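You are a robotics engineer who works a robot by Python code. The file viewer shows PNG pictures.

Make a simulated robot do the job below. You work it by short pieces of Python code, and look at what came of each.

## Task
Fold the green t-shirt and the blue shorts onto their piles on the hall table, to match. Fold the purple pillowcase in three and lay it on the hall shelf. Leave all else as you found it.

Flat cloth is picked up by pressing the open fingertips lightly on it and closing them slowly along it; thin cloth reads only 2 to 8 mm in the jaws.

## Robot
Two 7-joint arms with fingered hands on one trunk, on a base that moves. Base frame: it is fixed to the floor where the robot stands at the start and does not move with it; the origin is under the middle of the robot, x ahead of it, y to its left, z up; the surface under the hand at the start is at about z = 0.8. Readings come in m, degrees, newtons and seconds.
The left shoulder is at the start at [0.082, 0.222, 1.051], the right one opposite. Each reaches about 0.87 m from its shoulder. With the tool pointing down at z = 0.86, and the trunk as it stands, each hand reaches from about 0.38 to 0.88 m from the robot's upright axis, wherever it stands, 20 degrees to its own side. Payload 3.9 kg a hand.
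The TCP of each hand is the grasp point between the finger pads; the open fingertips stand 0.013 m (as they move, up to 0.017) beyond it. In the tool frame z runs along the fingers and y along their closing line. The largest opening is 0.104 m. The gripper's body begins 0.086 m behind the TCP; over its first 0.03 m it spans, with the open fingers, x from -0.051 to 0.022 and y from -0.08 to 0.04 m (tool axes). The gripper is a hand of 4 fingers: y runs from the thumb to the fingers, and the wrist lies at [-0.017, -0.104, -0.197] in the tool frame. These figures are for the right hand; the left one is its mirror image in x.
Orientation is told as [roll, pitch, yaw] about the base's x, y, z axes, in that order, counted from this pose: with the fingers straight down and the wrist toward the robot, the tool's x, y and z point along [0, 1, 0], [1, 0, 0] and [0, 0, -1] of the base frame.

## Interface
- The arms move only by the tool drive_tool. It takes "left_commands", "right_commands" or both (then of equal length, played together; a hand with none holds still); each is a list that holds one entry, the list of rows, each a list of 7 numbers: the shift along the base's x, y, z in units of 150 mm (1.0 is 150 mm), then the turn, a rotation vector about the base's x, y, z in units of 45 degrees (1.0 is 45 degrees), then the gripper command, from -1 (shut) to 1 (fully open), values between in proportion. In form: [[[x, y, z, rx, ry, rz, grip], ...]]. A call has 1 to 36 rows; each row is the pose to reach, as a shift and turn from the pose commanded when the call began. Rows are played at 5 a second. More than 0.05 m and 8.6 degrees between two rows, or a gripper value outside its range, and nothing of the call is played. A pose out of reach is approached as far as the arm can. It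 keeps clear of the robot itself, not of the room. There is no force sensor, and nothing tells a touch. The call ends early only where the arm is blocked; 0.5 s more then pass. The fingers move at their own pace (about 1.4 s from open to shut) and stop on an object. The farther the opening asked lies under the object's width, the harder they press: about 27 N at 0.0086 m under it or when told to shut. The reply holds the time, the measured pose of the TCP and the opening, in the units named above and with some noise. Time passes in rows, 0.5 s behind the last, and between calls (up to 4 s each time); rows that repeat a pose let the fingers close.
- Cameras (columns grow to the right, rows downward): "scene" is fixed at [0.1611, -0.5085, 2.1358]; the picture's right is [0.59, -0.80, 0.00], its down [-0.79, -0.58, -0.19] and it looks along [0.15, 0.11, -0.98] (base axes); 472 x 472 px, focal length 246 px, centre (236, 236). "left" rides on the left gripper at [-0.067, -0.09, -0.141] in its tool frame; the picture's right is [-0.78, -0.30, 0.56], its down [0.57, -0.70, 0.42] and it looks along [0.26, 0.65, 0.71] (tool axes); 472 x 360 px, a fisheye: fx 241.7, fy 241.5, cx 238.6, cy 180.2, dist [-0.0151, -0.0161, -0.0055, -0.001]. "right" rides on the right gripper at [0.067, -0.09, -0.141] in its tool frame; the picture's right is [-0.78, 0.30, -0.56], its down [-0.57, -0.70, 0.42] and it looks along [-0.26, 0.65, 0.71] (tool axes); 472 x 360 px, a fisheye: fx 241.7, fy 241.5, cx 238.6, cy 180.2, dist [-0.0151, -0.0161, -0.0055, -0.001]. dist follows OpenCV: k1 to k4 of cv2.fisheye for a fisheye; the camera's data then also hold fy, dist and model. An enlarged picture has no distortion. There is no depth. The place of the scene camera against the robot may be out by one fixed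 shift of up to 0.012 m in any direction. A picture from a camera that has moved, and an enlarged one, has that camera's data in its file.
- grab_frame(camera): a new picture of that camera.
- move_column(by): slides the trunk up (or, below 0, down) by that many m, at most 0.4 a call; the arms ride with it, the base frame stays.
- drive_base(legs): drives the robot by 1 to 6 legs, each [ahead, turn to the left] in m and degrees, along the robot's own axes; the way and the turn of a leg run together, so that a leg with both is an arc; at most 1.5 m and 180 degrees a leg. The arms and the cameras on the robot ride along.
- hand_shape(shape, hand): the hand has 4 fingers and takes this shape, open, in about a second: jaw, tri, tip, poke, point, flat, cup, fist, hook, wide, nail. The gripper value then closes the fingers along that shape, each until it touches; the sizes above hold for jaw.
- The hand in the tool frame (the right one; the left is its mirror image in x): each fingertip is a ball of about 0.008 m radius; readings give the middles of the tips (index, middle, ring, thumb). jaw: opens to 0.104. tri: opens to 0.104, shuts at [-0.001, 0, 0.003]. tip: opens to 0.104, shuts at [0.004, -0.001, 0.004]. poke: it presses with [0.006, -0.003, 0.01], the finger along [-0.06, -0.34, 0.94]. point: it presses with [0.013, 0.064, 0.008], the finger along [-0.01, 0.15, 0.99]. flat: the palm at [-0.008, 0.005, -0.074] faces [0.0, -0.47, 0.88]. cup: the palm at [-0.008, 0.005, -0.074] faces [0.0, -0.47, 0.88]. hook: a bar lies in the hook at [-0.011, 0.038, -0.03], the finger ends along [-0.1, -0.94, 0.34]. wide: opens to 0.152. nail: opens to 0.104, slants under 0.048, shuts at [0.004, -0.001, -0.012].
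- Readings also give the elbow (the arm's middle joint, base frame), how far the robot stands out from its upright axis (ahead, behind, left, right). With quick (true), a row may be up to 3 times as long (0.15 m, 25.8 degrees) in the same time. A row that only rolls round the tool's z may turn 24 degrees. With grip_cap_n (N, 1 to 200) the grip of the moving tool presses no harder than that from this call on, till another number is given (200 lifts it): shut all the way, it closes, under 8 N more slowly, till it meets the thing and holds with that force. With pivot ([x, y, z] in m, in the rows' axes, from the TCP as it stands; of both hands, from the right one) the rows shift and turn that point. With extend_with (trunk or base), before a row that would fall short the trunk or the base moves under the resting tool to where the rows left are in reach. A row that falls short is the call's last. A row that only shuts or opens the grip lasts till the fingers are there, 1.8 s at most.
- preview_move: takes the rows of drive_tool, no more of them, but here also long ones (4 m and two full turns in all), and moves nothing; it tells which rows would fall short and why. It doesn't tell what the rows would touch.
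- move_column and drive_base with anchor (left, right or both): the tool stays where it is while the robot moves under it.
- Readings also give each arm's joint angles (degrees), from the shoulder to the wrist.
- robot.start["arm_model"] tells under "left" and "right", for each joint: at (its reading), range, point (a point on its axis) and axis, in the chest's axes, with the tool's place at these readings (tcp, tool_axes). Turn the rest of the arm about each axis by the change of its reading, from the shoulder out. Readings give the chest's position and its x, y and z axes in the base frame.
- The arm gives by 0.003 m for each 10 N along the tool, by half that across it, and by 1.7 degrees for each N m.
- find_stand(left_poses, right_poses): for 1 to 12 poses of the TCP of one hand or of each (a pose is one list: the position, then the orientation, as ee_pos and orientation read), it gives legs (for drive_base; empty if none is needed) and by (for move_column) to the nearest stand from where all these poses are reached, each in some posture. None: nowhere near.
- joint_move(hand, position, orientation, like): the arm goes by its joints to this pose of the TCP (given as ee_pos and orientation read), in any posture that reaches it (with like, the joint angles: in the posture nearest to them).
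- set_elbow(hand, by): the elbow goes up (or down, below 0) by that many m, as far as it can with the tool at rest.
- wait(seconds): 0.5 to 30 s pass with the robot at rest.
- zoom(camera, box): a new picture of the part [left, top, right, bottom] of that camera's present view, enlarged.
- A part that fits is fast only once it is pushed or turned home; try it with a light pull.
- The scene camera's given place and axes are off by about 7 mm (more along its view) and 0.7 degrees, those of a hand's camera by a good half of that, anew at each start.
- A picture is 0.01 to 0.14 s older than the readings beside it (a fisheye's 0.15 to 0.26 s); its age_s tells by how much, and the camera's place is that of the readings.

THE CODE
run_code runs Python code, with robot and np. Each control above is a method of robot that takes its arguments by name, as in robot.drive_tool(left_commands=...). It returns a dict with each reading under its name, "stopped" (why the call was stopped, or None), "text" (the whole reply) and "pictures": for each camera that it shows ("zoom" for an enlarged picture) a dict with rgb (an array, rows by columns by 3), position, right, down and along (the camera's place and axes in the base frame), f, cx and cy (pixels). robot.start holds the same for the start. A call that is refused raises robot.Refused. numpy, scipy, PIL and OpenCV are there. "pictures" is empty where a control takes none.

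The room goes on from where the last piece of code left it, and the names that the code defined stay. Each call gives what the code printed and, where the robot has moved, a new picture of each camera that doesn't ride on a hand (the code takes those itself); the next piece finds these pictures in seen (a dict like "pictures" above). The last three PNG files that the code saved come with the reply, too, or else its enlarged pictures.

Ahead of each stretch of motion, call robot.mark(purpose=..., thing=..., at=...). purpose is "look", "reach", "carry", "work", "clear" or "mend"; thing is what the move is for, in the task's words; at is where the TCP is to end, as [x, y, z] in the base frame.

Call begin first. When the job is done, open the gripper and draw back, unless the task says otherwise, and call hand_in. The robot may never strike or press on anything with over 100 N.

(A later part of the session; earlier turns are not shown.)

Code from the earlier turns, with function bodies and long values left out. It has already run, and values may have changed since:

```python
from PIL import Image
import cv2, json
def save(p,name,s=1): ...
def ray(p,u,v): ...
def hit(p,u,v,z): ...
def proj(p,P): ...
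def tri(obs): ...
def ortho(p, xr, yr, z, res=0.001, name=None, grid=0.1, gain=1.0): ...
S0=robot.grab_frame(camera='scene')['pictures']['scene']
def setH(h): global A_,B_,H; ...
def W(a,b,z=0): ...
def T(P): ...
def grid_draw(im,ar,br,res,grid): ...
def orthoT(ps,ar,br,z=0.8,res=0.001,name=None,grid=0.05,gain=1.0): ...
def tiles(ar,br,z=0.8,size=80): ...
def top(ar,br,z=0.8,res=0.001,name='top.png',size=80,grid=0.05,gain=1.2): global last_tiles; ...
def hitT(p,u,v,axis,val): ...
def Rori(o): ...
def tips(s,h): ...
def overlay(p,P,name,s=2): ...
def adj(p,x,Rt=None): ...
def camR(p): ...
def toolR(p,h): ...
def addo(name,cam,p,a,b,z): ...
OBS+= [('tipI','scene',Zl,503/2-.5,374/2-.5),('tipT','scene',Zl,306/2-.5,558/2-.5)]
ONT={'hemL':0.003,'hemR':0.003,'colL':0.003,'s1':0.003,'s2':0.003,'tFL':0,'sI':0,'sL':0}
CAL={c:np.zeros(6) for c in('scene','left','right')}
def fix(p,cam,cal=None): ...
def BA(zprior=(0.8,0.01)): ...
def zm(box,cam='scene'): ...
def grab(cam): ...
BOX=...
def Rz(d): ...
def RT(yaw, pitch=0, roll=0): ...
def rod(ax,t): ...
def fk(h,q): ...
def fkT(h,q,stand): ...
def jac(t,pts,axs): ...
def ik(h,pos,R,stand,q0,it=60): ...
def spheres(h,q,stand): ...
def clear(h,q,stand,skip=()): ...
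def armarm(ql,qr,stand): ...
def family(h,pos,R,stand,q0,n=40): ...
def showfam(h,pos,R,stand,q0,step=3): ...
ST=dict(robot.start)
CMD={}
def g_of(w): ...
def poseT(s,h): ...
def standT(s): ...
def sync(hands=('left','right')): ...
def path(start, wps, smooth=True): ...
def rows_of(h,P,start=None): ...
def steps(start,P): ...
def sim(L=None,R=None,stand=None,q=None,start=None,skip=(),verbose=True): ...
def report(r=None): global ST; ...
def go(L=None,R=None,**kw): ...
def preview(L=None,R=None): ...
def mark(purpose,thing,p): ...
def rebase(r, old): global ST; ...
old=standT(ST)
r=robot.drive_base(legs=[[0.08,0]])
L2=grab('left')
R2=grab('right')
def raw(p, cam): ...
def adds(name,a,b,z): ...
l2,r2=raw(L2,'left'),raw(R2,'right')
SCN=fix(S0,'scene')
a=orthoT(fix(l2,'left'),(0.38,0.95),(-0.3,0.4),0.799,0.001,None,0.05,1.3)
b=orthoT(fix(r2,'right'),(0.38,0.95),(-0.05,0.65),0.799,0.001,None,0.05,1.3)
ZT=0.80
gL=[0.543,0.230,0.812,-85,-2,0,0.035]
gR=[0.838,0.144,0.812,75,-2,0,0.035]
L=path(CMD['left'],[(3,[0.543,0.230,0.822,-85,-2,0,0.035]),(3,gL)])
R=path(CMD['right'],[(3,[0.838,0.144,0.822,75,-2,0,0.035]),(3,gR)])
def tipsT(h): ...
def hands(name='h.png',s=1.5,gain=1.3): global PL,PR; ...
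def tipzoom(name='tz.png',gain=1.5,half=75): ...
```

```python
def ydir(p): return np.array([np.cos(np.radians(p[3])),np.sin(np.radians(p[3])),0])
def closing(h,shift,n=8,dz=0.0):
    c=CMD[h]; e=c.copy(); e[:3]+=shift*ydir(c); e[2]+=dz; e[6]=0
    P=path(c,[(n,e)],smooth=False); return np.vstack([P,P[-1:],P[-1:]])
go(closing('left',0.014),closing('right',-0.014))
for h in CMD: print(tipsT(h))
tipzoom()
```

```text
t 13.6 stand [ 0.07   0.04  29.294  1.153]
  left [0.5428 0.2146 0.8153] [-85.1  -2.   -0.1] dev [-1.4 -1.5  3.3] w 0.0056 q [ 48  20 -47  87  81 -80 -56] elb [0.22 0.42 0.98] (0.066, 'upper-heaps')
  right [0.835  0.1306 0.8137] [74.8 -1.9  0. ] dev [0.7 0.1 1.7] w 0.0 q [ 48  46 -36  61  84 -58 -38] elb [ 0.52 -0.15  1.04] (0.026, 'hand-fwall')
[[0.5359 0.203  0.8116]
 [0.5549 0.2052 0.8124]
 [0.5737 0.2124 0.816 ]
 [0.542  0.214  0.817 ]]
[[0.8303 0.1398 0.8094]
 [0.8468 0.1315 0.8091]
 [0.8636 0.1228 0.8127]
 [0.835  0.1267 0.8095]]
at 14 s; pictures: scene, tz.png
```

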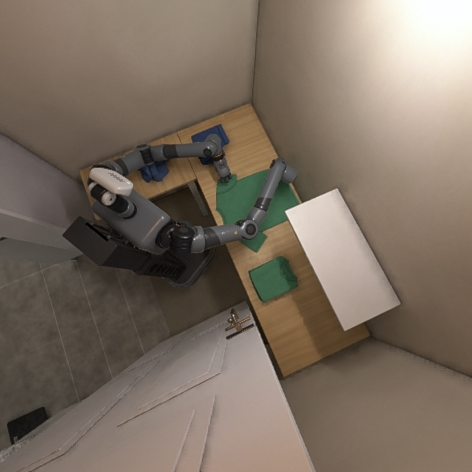

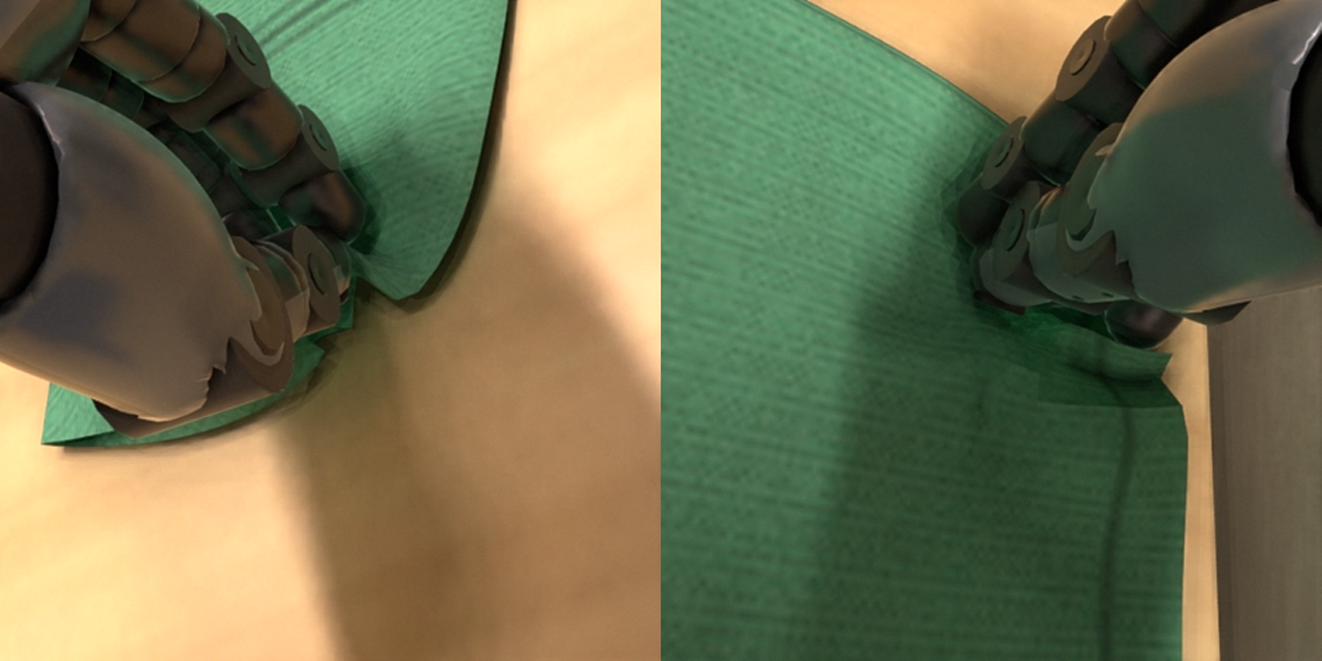

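```python
mark('work','green t-shirt',[0.545,-0.02,0.83])
L=path(CMD['left'],[(5,[0.544,0.185,0.872,-86,0,0,0])]); R=path(CMD['right'],[(5,[0.835,0.122,0.845,77,0,0,0])])
go(L,R)
tipzoom(half=110)
im=top((0.38,0.95),(-0.3,0.4),0.803,0.001,'top.png')
```

```text
t 15.7 stand [ 0.07   0.04  29.289  1.152]
  left [0.5442 0.1827 0.8726] [-85.9   0.    0. ] dev [ 0.2 -2.3  0.6] w 0.0056 q [ 53  18 -46  92  81 -84 -47] elb [0.23 0.42 1.  ] (0.084, 'upper-heaps')
  right [0.8353 0.1217 0.8473] [76.6  0.4 -0.2] dev [ 0.3 -0.3  2.3] w 0.0 q [ 50  48 -35  64  84 -63 -38] elb [ 0.52 -0.16  1.05] (0.024, 'hand-fwall')
at 19 s; pictures: scene, tz.png, top.png
```

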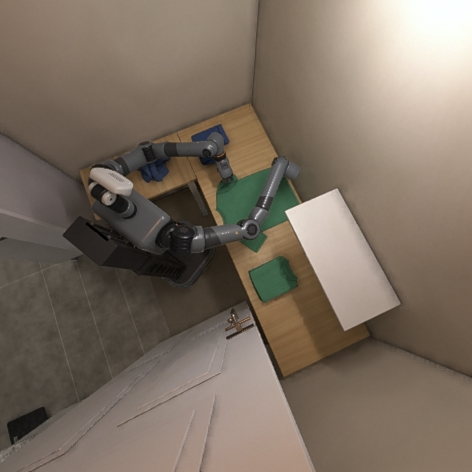

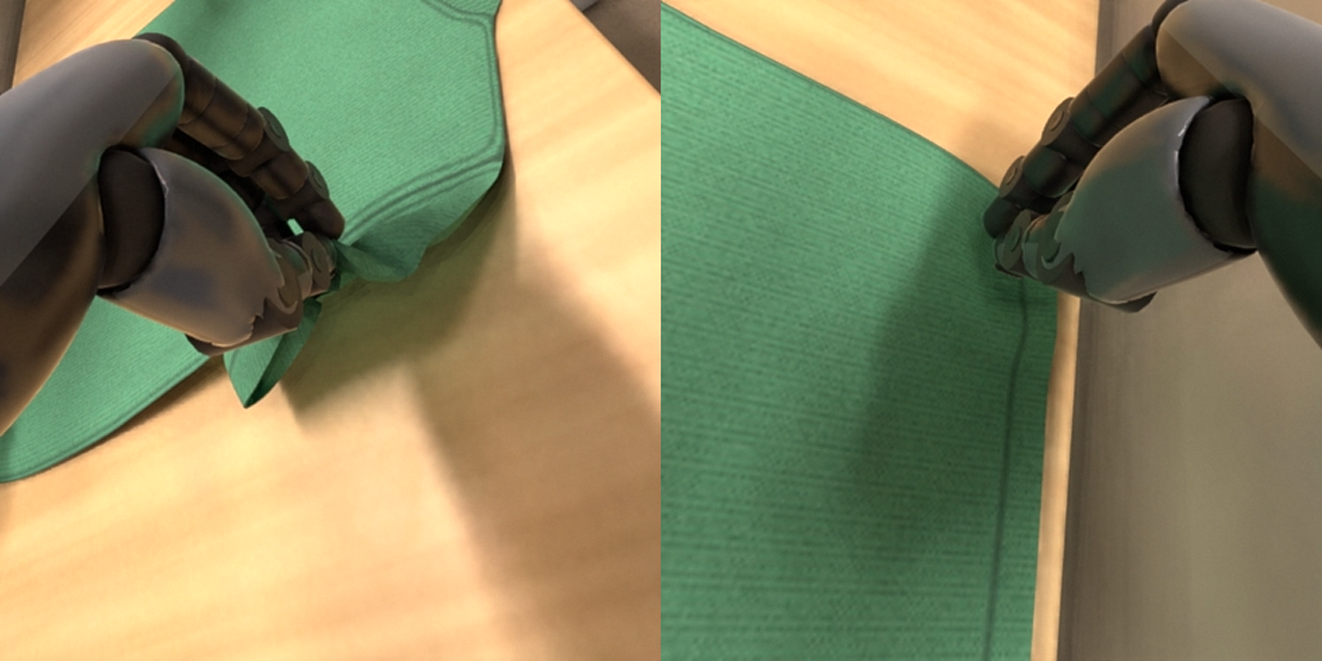

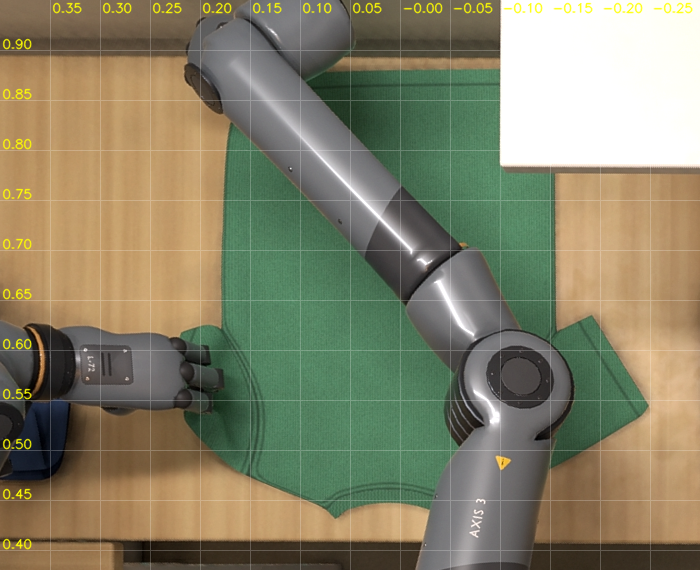

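```python
hands('h.png',1.5)
print(proj(PL,W(0.835,0.122,0.84)))
z=zm([185,190,275,280],'right'); save(z,'zr.png',2)
orthoT(PR,(0.6,0.95),(-0.05,0.35),0.803,0.0005,'r_o.png',0.05,1.4)
```

```text
(array(102.79353981), np.float64(274.1768804674668))
at 22 s; pictures: h.png, zr.png, r_o.png
```

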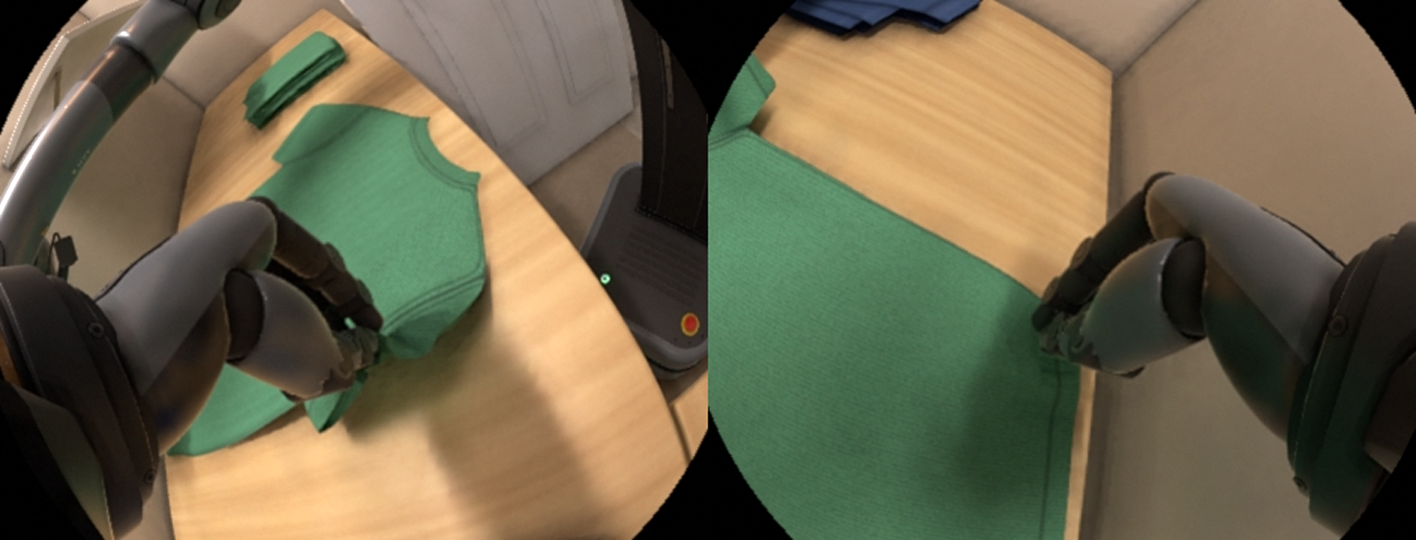

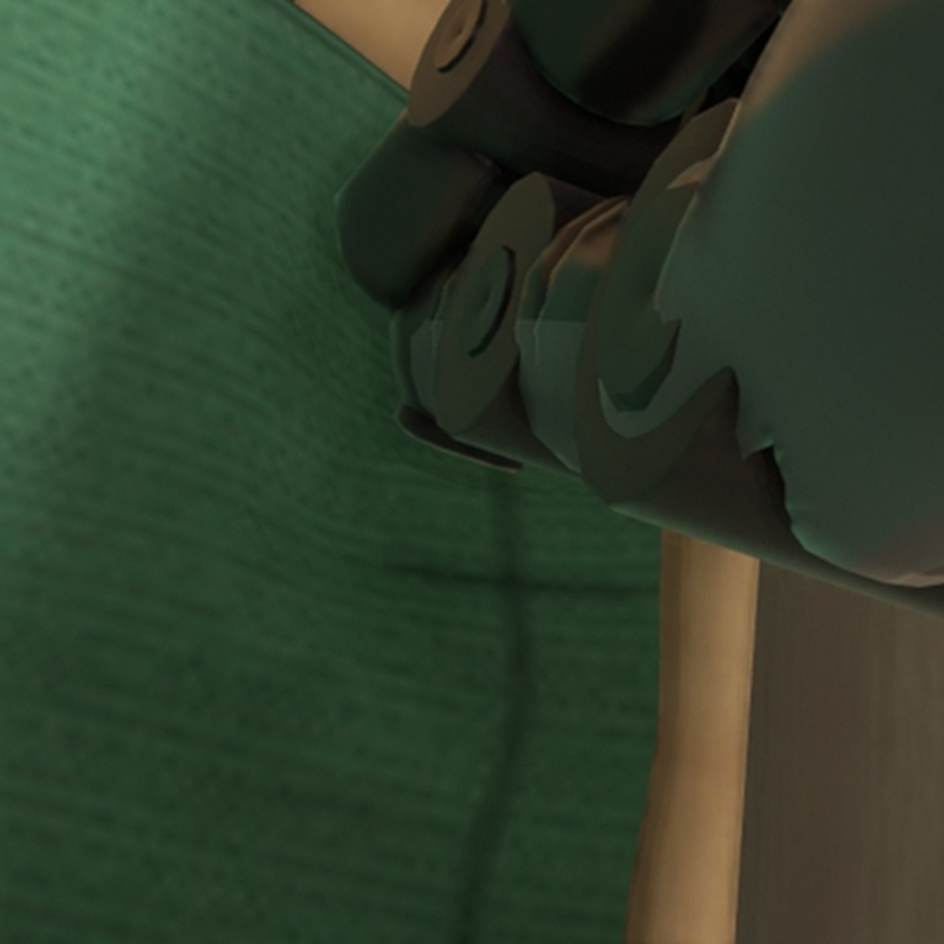

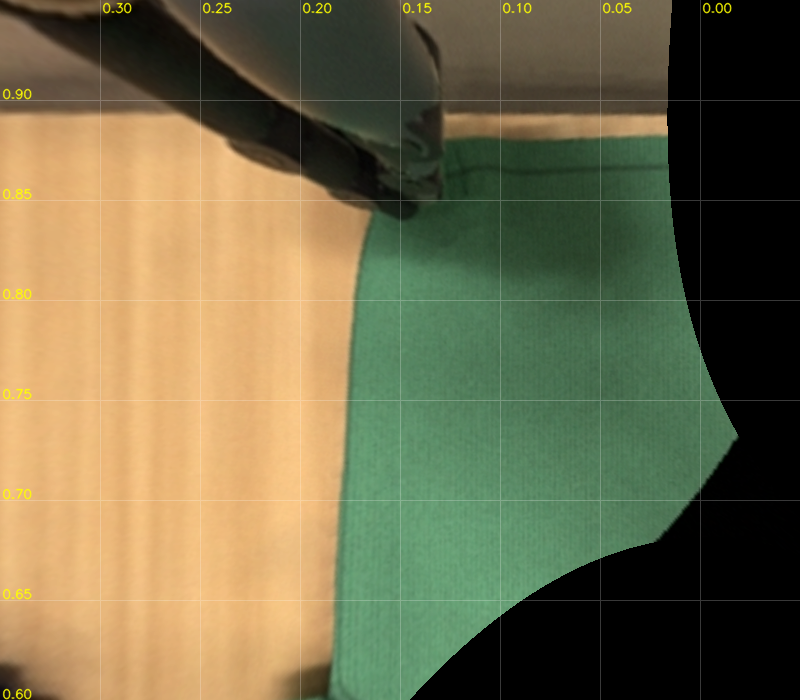

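```python
mark('mend','green t-shirt',[0.835,0.14,0.84])
L=path(CMD['left'],[(4,[0.544,0.13,0.908,-88,0,0,0]),(4,[0.544,0.07,0.912,-90,0,0,0])])
R=path(CMD['right'],[(8,[0.832,0.145,0.845,70,-2,0,0.07])])
sim(L,R); go(L,R)
hands('h.png',1.5)
im=top((0.38,0.95),(-0.3,0.4),0.803,0.001,'top.png')
```

```text
left n 8 step (0.022, 0.7) err 0.0001 clear (0.086, 'upper-heaps', 0) marg (29, 'j2', 7) q [ 60   6 -50  89  80 -83 -39] elb [0.28 0.37 1.02]
  right n 8 step (0.004, 1.3) err 0.0002 clear (0.025, 'hand-fwall', 0) marg (52, 'j6', 0) q [ 48  48 -36  69  79 -58 -26] elb [ 0.52 -0.16  1.05]
  arm-arm (0.075, 'hand-fore', 7)
t 24.4 stand [ 0.07   0.04  29.289  1.151]
  left [0.5448 0.0676 0.9121] [-90.    0.4   0.2] dev [ 0.8 -2.4  0.1] w 0.0056 q [ 64   9 -54  89  84 -79 -38] elb [0.28 0.38 1.04] (0.121, 'upper-heaps')
  right [0.8319 0.1454 0.8479] [69.9 -2.  -0.2] dev [-0.1  0.4  2.9] w 0.0585 q [ 48  48 -36  69  79 -58 -26] elb [ 0.52 -0.16  1.04] (0.03, 'hand-fwall')
at 25 s; pictures: scene, h.png, top.png
```

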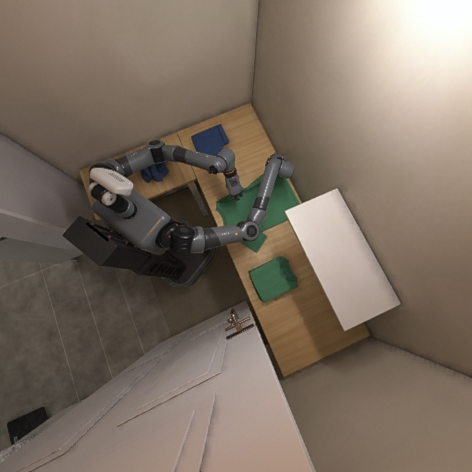

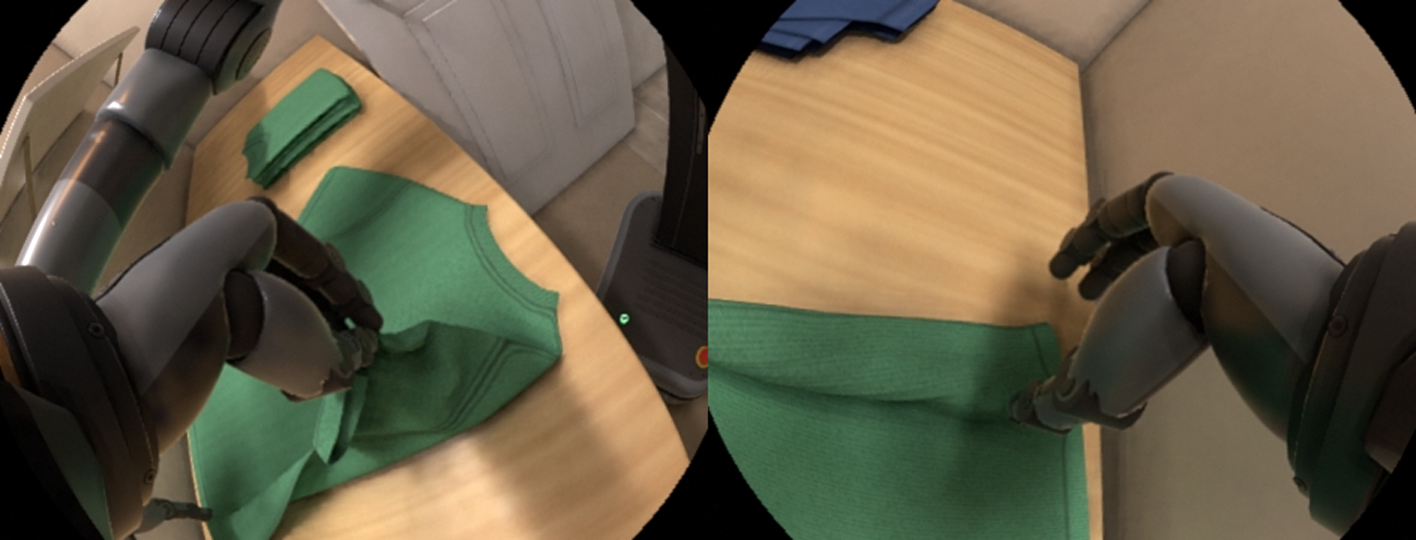

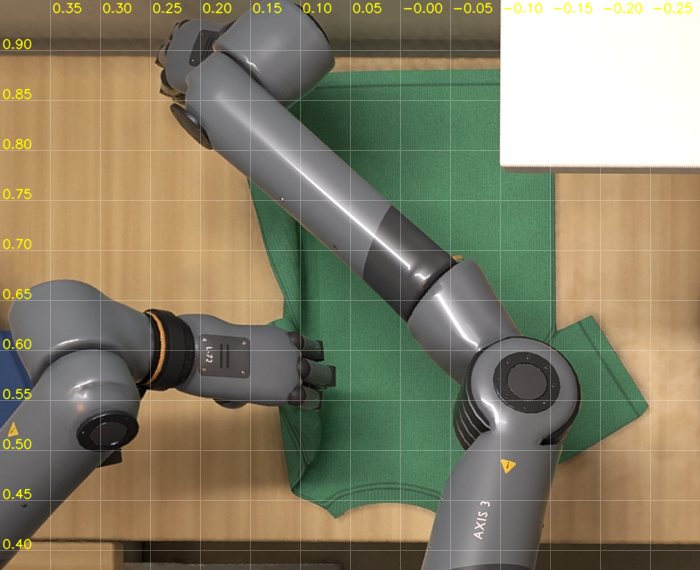

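```python
print(tipsT('right'))
# edge in the right picture
E=[(1048,324),(1000,325),(940,321),(880,316),(820,309),(760,303),(712,299)]
for u,v in E:
    print([np.round(T(hit(PR,(u-708)/1.5,v/1.5,z))[:2],3).tolist() for z in(0.803,0.82,0.84,0.86)])
print('scene')
for c_,r_ in [(247,181),(258,215),(270,255),(285,290),(293,315)]:
    u,v=proj(SCN,W(0.95-r_*.001,0.4-c_*.001,0.803))
    print([np.round(T(hit(SCN,u,v,z))[:2],3).tolist() for z in(0.803,0.82,0.84,0.86)])
z=zm([130,150,310,330],'right'); save(z,'zr.png',2)
z=zm([70,230,200,360],'left'); save(z,'zl.png',2)
```

```text
[[0.8355 0.1862 0.8452]
 [0.856  0.1792 0.8448]
 [0.8761 0.1696 0.8481]
 [0.8165 0.1078 0.8437]]
[[0.854, 0.171], [0.844, 0.162], [0.831, 0.151], [0.818, 0.141]]
[[0.821, 0.161], [0.813, 0.153], [0.804, 0.144], [0.795, 0.134]]
[[0.784, 0.154], [0.78, 0.147], [0.775, 0.138], [0.77, 0.129]]
[[0.751, 0.147], [0.75, 0.14], [0.749, 0.132], [0.748, 0.125]]
[[0.718, 0.141], [0.721, 0.134], [0.723, 0.127], [0.725, 0.12]]
[[0.684, 0.132], [0.69, 0.127], [0.696, 0.121], [0.702, 0.114]]
[[0.654, 0.123], [0.662, 0.119], [0.671, 0.114], [0.681, 0.108]]
scene
[[0.769, 0.153], [0.764, 0.146], [0.758, 0.139], [0.753, 0.131]]
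[[0.735, 0.142], [0.731, 0.136], [0.725, 0.128], [0.72, 0.121]]
[[0.695, 0.13], [0.691, 0.124], [0.686, 0.116], [0.682, 0.109]]
[[0.66, 0.115], [0.656, 0.109], [0.652, 0.102], [0.648, 0.095]]
[[0.635, 0.107], [0.632, 0.101], [0.628, 0.094], [0.624, 0.087]]
at 25 s; pictures: zr.png, zl.png
```

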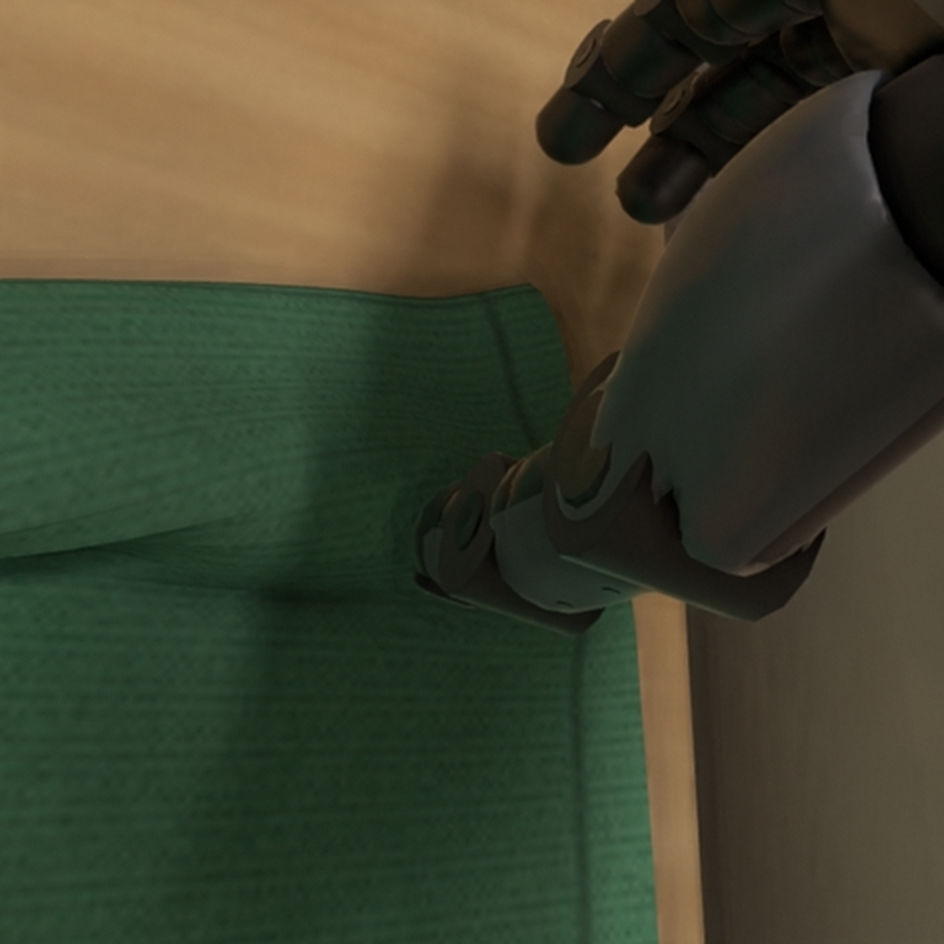

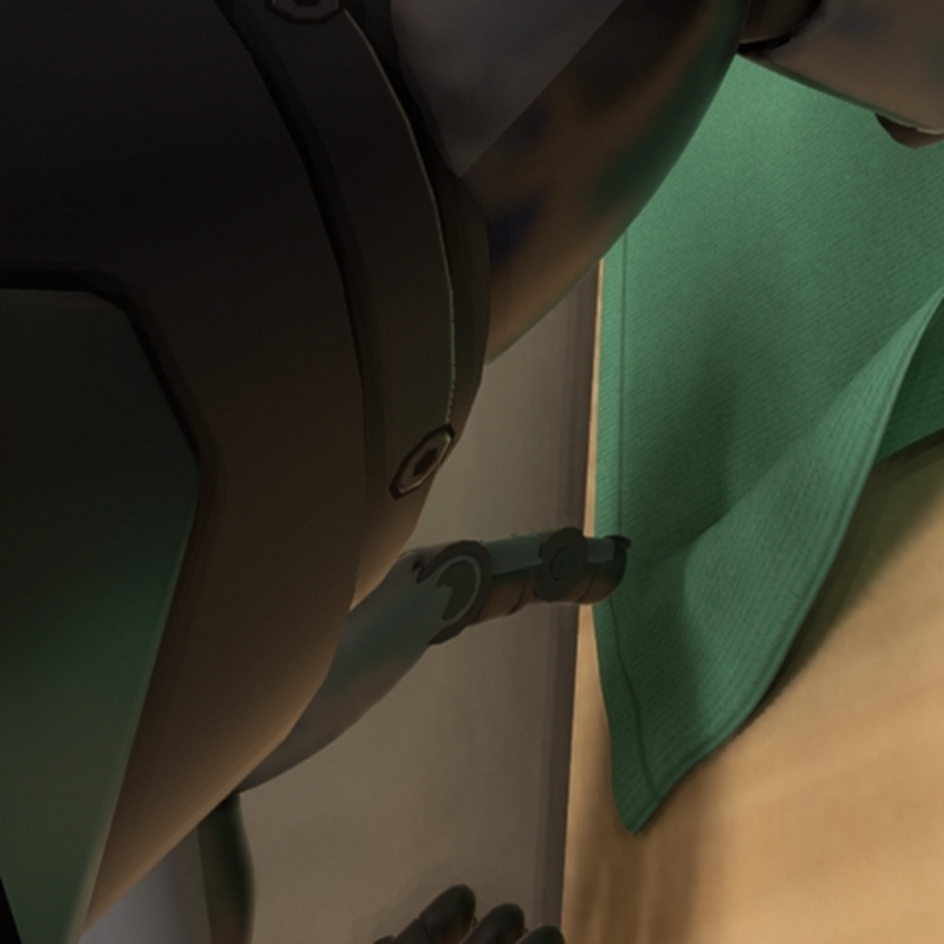

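```python
ZL=z
def curve3d(pa,Ea,pb,Eb):
    # for each ray of Ea, the nearest crossing with the polyline Eb in picture pb
    Eb=np.array(Eb,float); t=np.linspace(0,len(Eb)-1,200); D=np.c_[np.interp(t,range(len(Eb)),Eb[:,0]),np.interp(t,range(len(Eb)),Eb[:,1])]
    for u,v in Ea:
        best=min((tri([(pa,u,v),(pb,x,y)]) for x,y in D),key=lambda r:r[1][0])
        print(np.round(T(best[0]),3),round(best[1][0],4))
EL=np.array([(637,836),(690,772),(755,715),(800,630),(850,520),(885,440),(915,350),(944,295)])/2
curve3d(PR,[((u-708)/1.5,v/1.5) for u,v in E],ZL,EL)
```

```text
[0.859 0.174 0.793] 0.0017
[0.823 0.163 0.799] 0.0001
[0.785 0.155 0.801] 0.0001
[0.75  0.143 0.813] 0.0001
[0.721 0.132 0.826] 0.0002
[0.695 0.122 0.837] 0.0
[0.674 0.112 0.845] 0.0001
at 25 s; pictures: none, as the robot has not moved
```

```python
mark('mend','green t-shirt',[0.826,0.132,0.811])
R=path(CMD['right'],[(3,[0.826,0.133,0.824,66,-1.5,0,0.055]),(3,[0.826,0.133,0.8105,66,-1.5,0,0.055])])
c=R[-1]; e=c.copy(); e[:3]-=0.018*ydir(c); e[6]=0
R=np.vstack([R,c,path(c,[(11,e)],smooth=False),e,e])
go(None,R)
print(tipsT('right'))
z=zm([160,160,300,300],'right'); save(z,'zr.png',1.5)
z=zm([70,230,200,360],'left'); save(z,'zl.png',1.5)
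```

```text
t 28.8 stand [ 0.071  0.039 29.283  1.152]
  left [0.5443 0.0677 0.9124] [-90.    0.4   0.2] dev [ 0.3 -2.3  0.4] w 0.0056 q [ 64   9 -54  89  84 -79 -38] elb [0.28 0.38 1.04] (0.122, 'upper-heaps')
  right [0.8197 0.1161 0.8131] [65.8 -1.6 -0.2] dev [ 1.1 -0.4  2.6] w 0.0103 q [ 41  52 -37  75  76 -52 -20] elb [ 0.5  -0.19  1.03] (0.044, 'hand-fwall')
[[0.8184 0.1321 0.8106]
 [0.8351 0.1236 0.8103]
 [0.8516 0.1132 0.8136]
 [0.8182 0.1148 0.8138]]
at 29 s; pictures: scene, zr.png, zl.png
```

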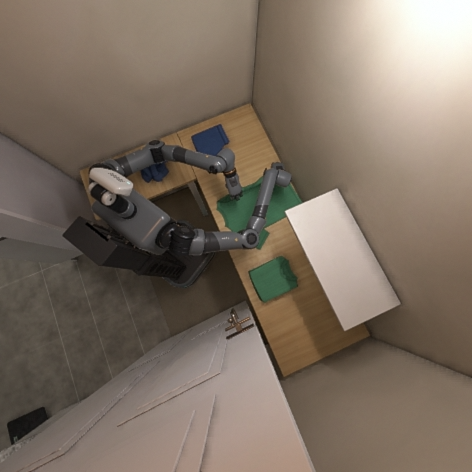

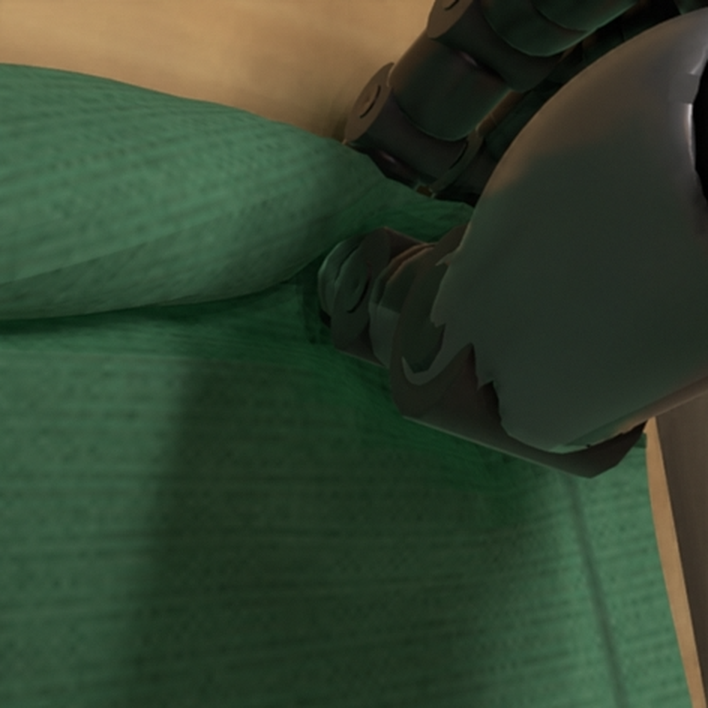

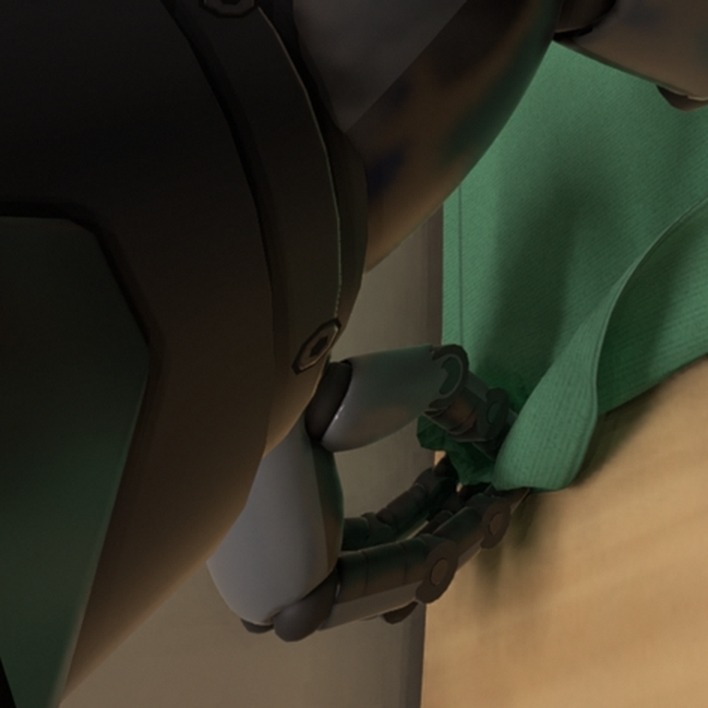

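```python
mark('work','green t-shirt',[0.545,-0.012,0.835])
L=path(CMD['left'],[(4,[0.544,0.035,0.895,-90,8,0,0]),(6,[0.545,-0.008,0.835,-88,22,0,0])])
R=path(CMD['right'],[(4,[0.828,0.102,0.842,74,-12,0,0]),(6,[0.836,0.075,0.83,84,-28,0,0])])
sim(L,R); go(L,R)
hands('h.png',1.5)
im=top((0.38,0.95),(-0.3,0.4),0.806,0.001,'top.png')
```

```text
left n 10 step (0.016, 3.1) err 0.0001 clear (0.124, 'upper-heaps', 0) marg (12, 'j2', 9) q [ 75 -11 -70  68  73 -79 -28] elb [0.32 0.27 1.06]
  right n 10 step (0.012, 4.3) err 0.0002 clear (0.026, 'hand-fwall', 9) marg (50, 'j6', 9) q [ 37  48 -14  54 111 -65 -76] elb [ 0.5  -0.19  1.02]
  arm-arm (0.075, 'fing-fore', 0)
t 31.5 stand [ 0.071  0.039 29.289  1.152]
  left [ 0.5454 -0.0089  0.8367] [-88.2  22.1   0.2] dev [ 0.4 -0.9  1.7] w 0.0056 q [ 84  -8 -78  68  85 -71 -27] elb [0.32 0.28 1.1 ] (0.176, 'cam-table')
  right [0.8358 0.0748 0.8311] [ 83.7 -28.2   0.1] dev [-0.2 -0.2  1.1] w 0.0071 q [ 37  47 -14  54 111 -65 -76] elb [ 0.5  -0.19  1.01] (0.024, 'hand-fwall')
at 34 s; pictures: scene, h.png, top.png
```

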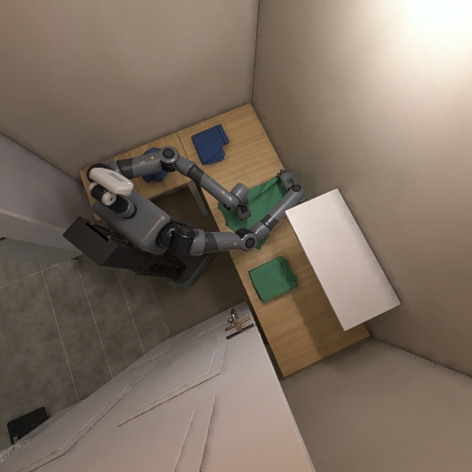

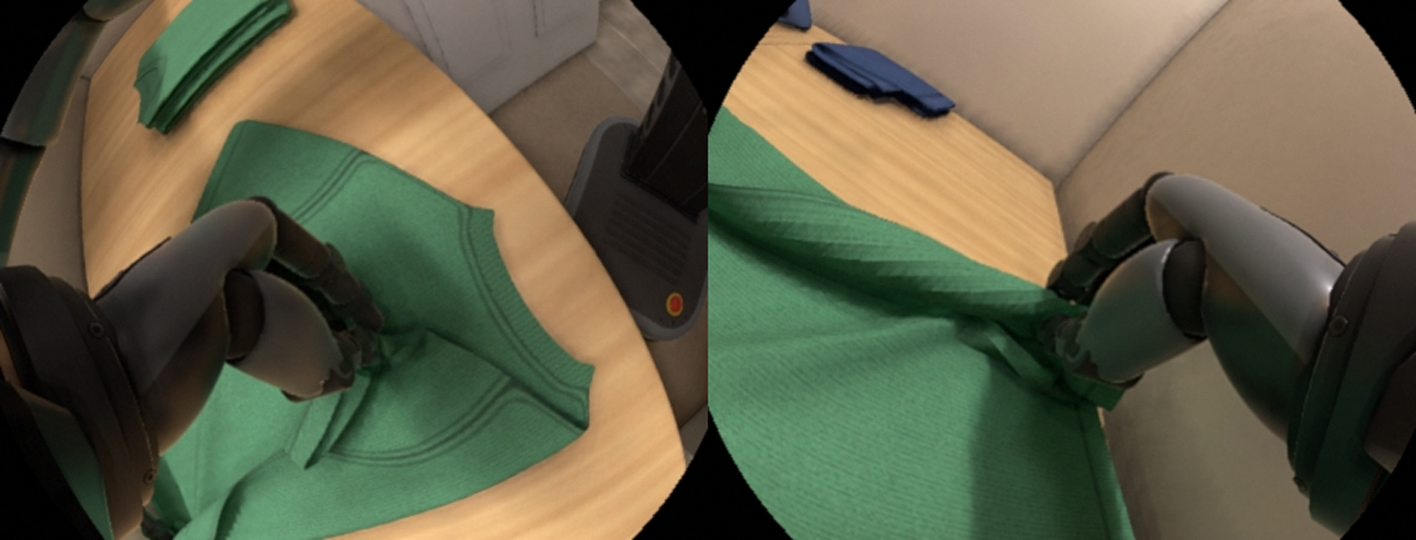

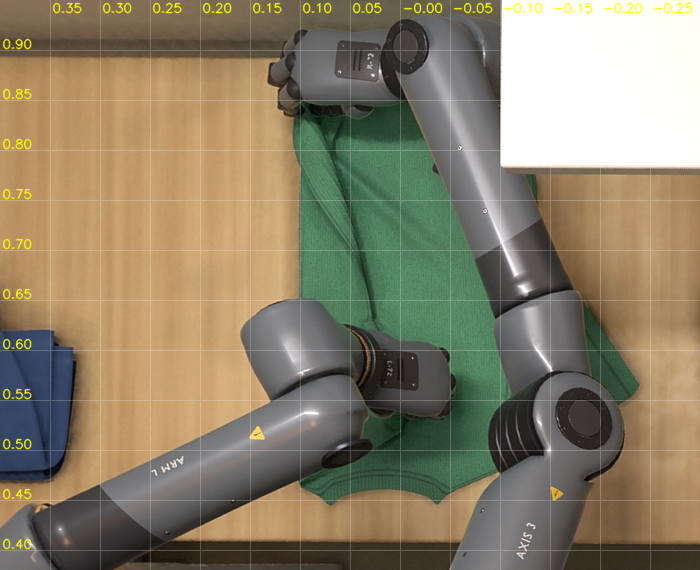

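```python
mark('clear','green t-shirt',[0.836,0.05,0.83])
L=path(CMD['left'],[(6,[0.545,-0.035,0.836,-88,5,0,0.05]),(4,[0.545,-0.06,0.85,-88,-5,0,0.055])])
R=path(CMD['right'],[(6,[0.838,0.055,0.832,84,-10,0,0.05]),(4,[0.838,0.045,0.829,84,0,0,0.055])])
sim(L,R); go(L,R)
hands('h.png',1.5)
im=top((0.38,0.95),(-0.3,0.4),0.806,0.001,'top.png')
```

```text
left n 10 step (0.01, 3.7) err 0.0002 clear (0.147, 'upper-heaps', 9) marg (15, 'j2', 0) q [ 72  -3 -70  76  89 -57 -35] elb [0.31 0.31 1.06]
  right n 10 step (0.004, 4.0) err 0.0003 clear (0.02, 'hand-fwall', 8) marg (46, 'j6', 8) q [ 46  53 -31  60  93 -69 -55] elb [ 0.52 -0.19  1.05]
  arm-arm (0.076, 'hand-fore', 0)
t 37.3 stand [ 0.071  0.039 29.289  1.152]
  left [ 0.5444 -0.0603  0.8514] [-88.2  -5.    0.2] dev [-0.6 -0.3  1.4] w 0.0543 q [ 80  -1 -77  76 100 -49 -36] elb [0.32 0.32 1.09] (0.159, 'cam-table')
  right [0.8382 0.0445 0.8315] [83.6  0.  -0.3] dev [ 0.2 -0.5  2.5] w 0.0536 q [ 46  53 -31  60  92 -69 -54] elb [ 0.51 -0.19  1.05] (0.019, 'hand-fwall')
at 37 s; pictures: scene, h.png, top.png
```

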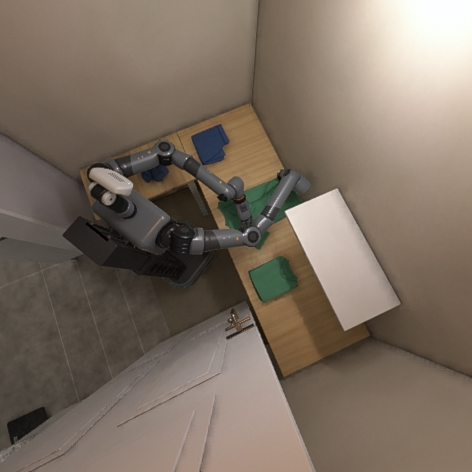

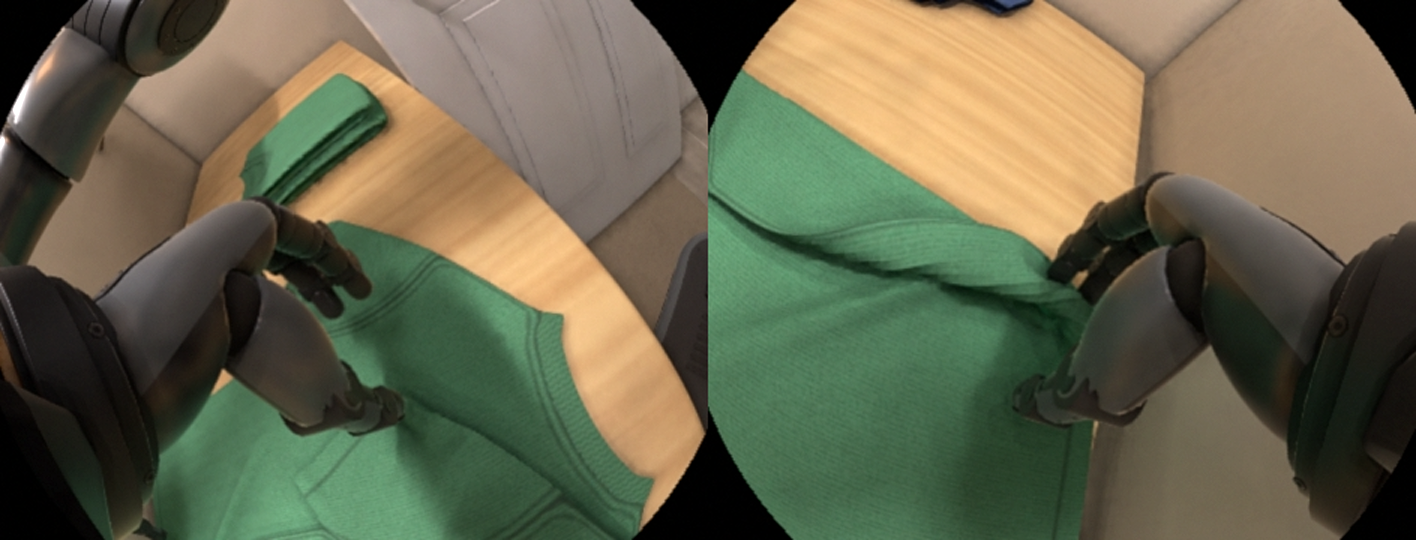

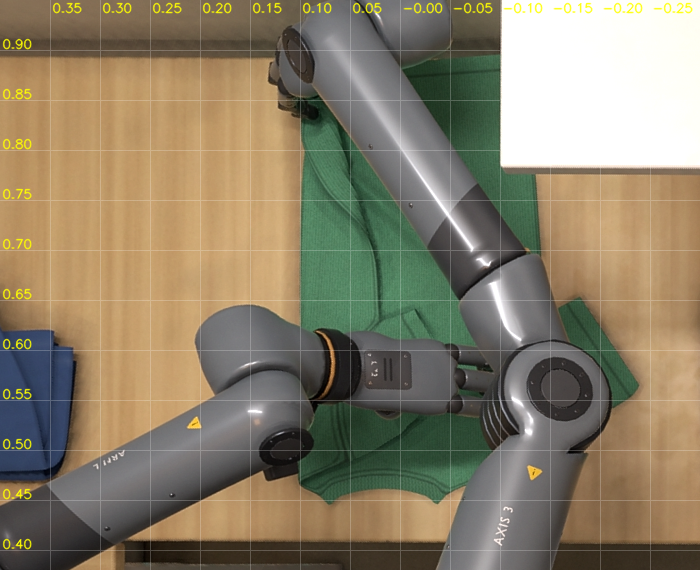

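```python
print(tipsT('right'))
z=zm([90,110,290,310],'right'); save(z,'zr.png',2)
z2=zm([70,260,170,360],'left'); save(z2,'zl.png',1.5)
im=top((0.68,0.93),(-0.05,0.2),0.81,0.0003,'top.png',size=60,gain=1.5)
```

```text
[[0.8325 0.0806 0.828 ]
 [0.853  0.0778 0.8286]
 [0.8745 0.0757 0.8318]
 [0.8337 0.0082 0.8289]]
at 37 s; pictures: zr.png, zl.png, top.png
```

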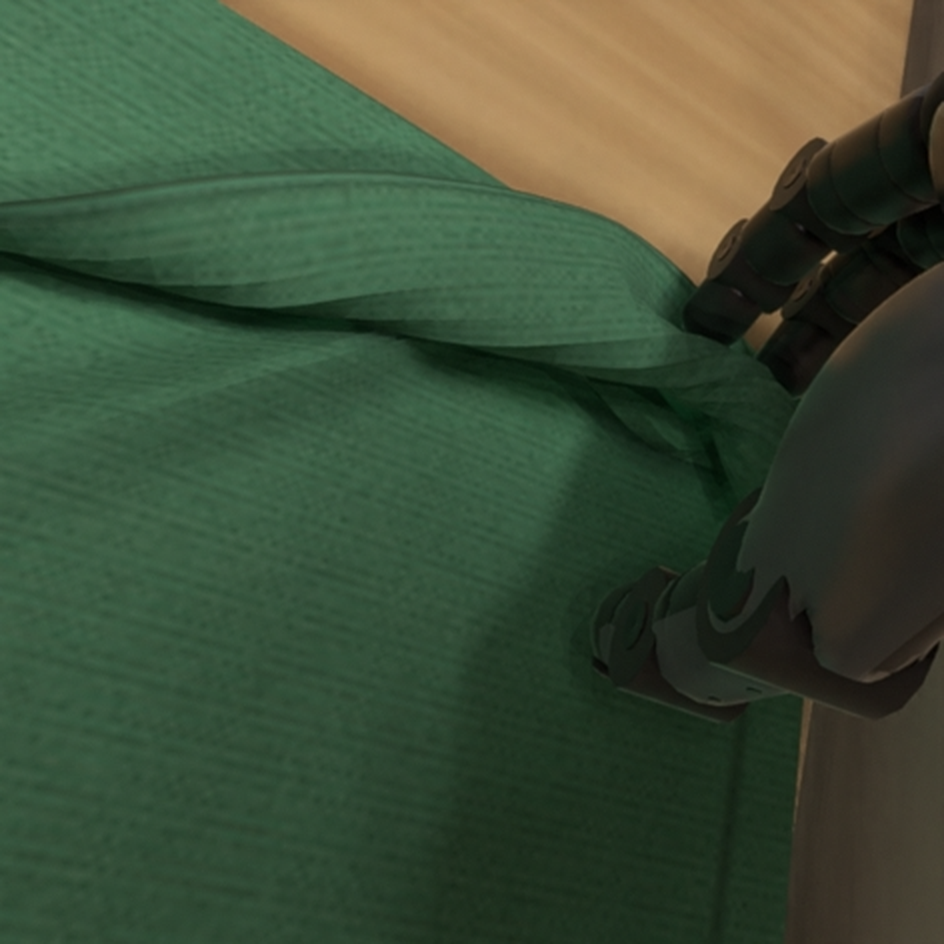

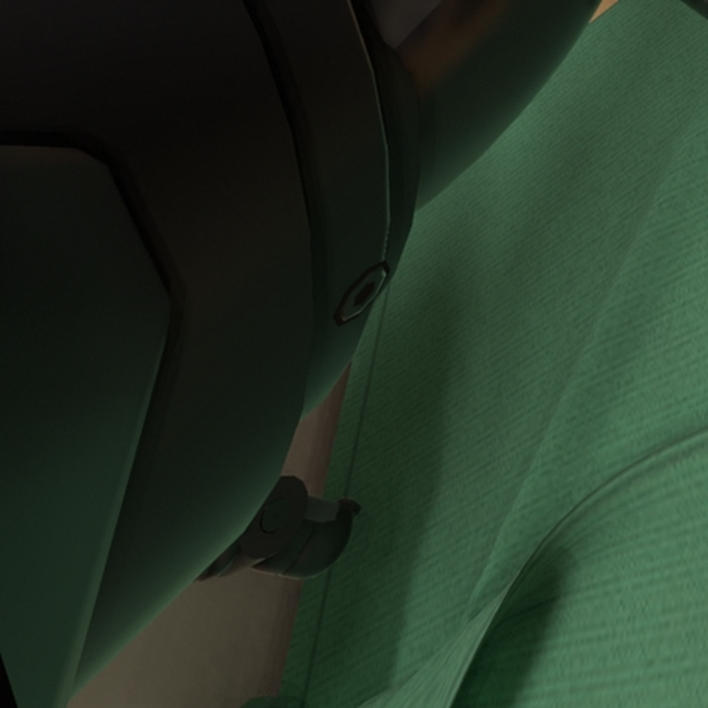

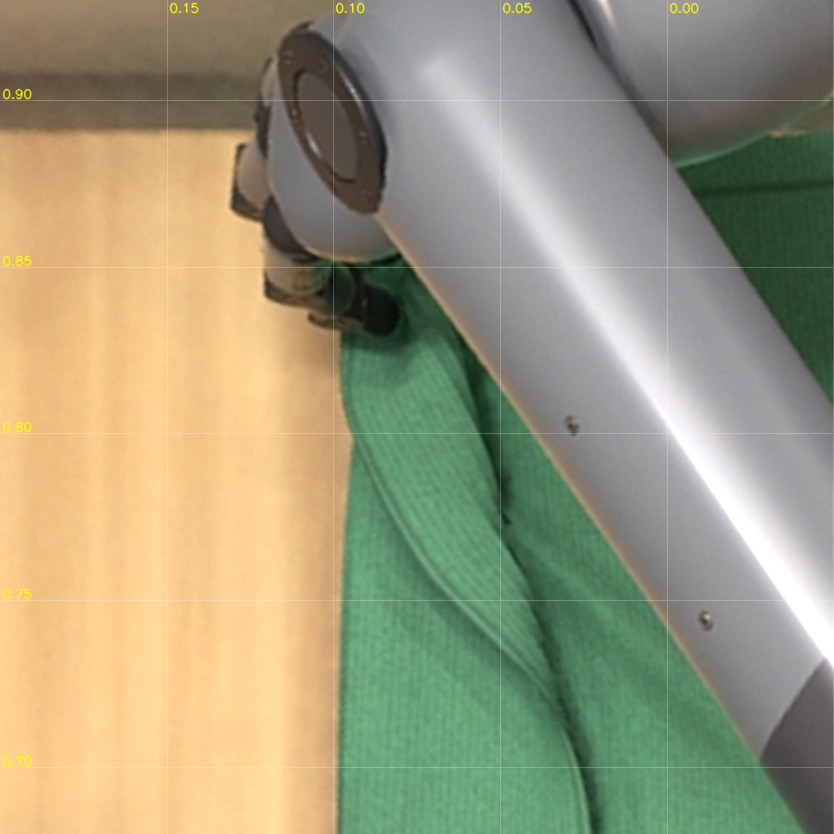

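```python
mark('work','green t-shirt',[0.835,-0.015,0.824])
R=path(CMD['right'],[(3,[0.836,0.036,0.8245,84,6,0,0.055]),(6,[0.836,-0.008,0.8235,84,6,0,0.055]),(3,[0.836,-0.02,0.85,84,6,0,0.055])])
L=path(CMD['left'],[(12,[0.545,-0.045,0.875,-88,0,0,0.055])])
sim(L,R); go(L,R)
hands('h.png',1.5)
im=top((0.38,0.95),(-0.3,0.4),0.806,0.001,'top.png')
```

```text
left n 12 step (0.004, 0.6) err 0.0000 clear (0.161, 'cam-table', 0) marg (23, 'j2', 0) q [ 85   1 -77  78 100 -53 -32] elb [0.33 0.32 1.12]
  right n 12 step (0.014, 2.9) err 0.0002 clear (0.02, 'hand-fwall', 0) marg (40, 'j6', 11) q [ 44  60 -30  64  93 -75 -54] elb [ 0.51 -0.22  1.07]
  arm-arm (0.072, 'hand-fore', 2)
t 40.2 stand [ 0.071  0.039 29.283  1.152]
  left [ 0.5457 -0.0459  0.8783] [-88.2   0.2   0.3] dev [ 0.7 -0.9  3.3] w 0.0544 q [ 84   1 -76  78  99 -54 -32] elb [0.33 0.32 1.12] (0.192, 'cam-table')
  right [ 0.8364 -0.0204  0.8506] [83.5  5.9  0. ] dev [ 0.4 -0.4  0.6] w 0.054 q [ 44  60 -32  64  93 -74 -54] elb [ 0.51 -0.22  1.07] (0.02, 'hand-fwall')
at 40 s; pictures: scene, h.png, top.png
```

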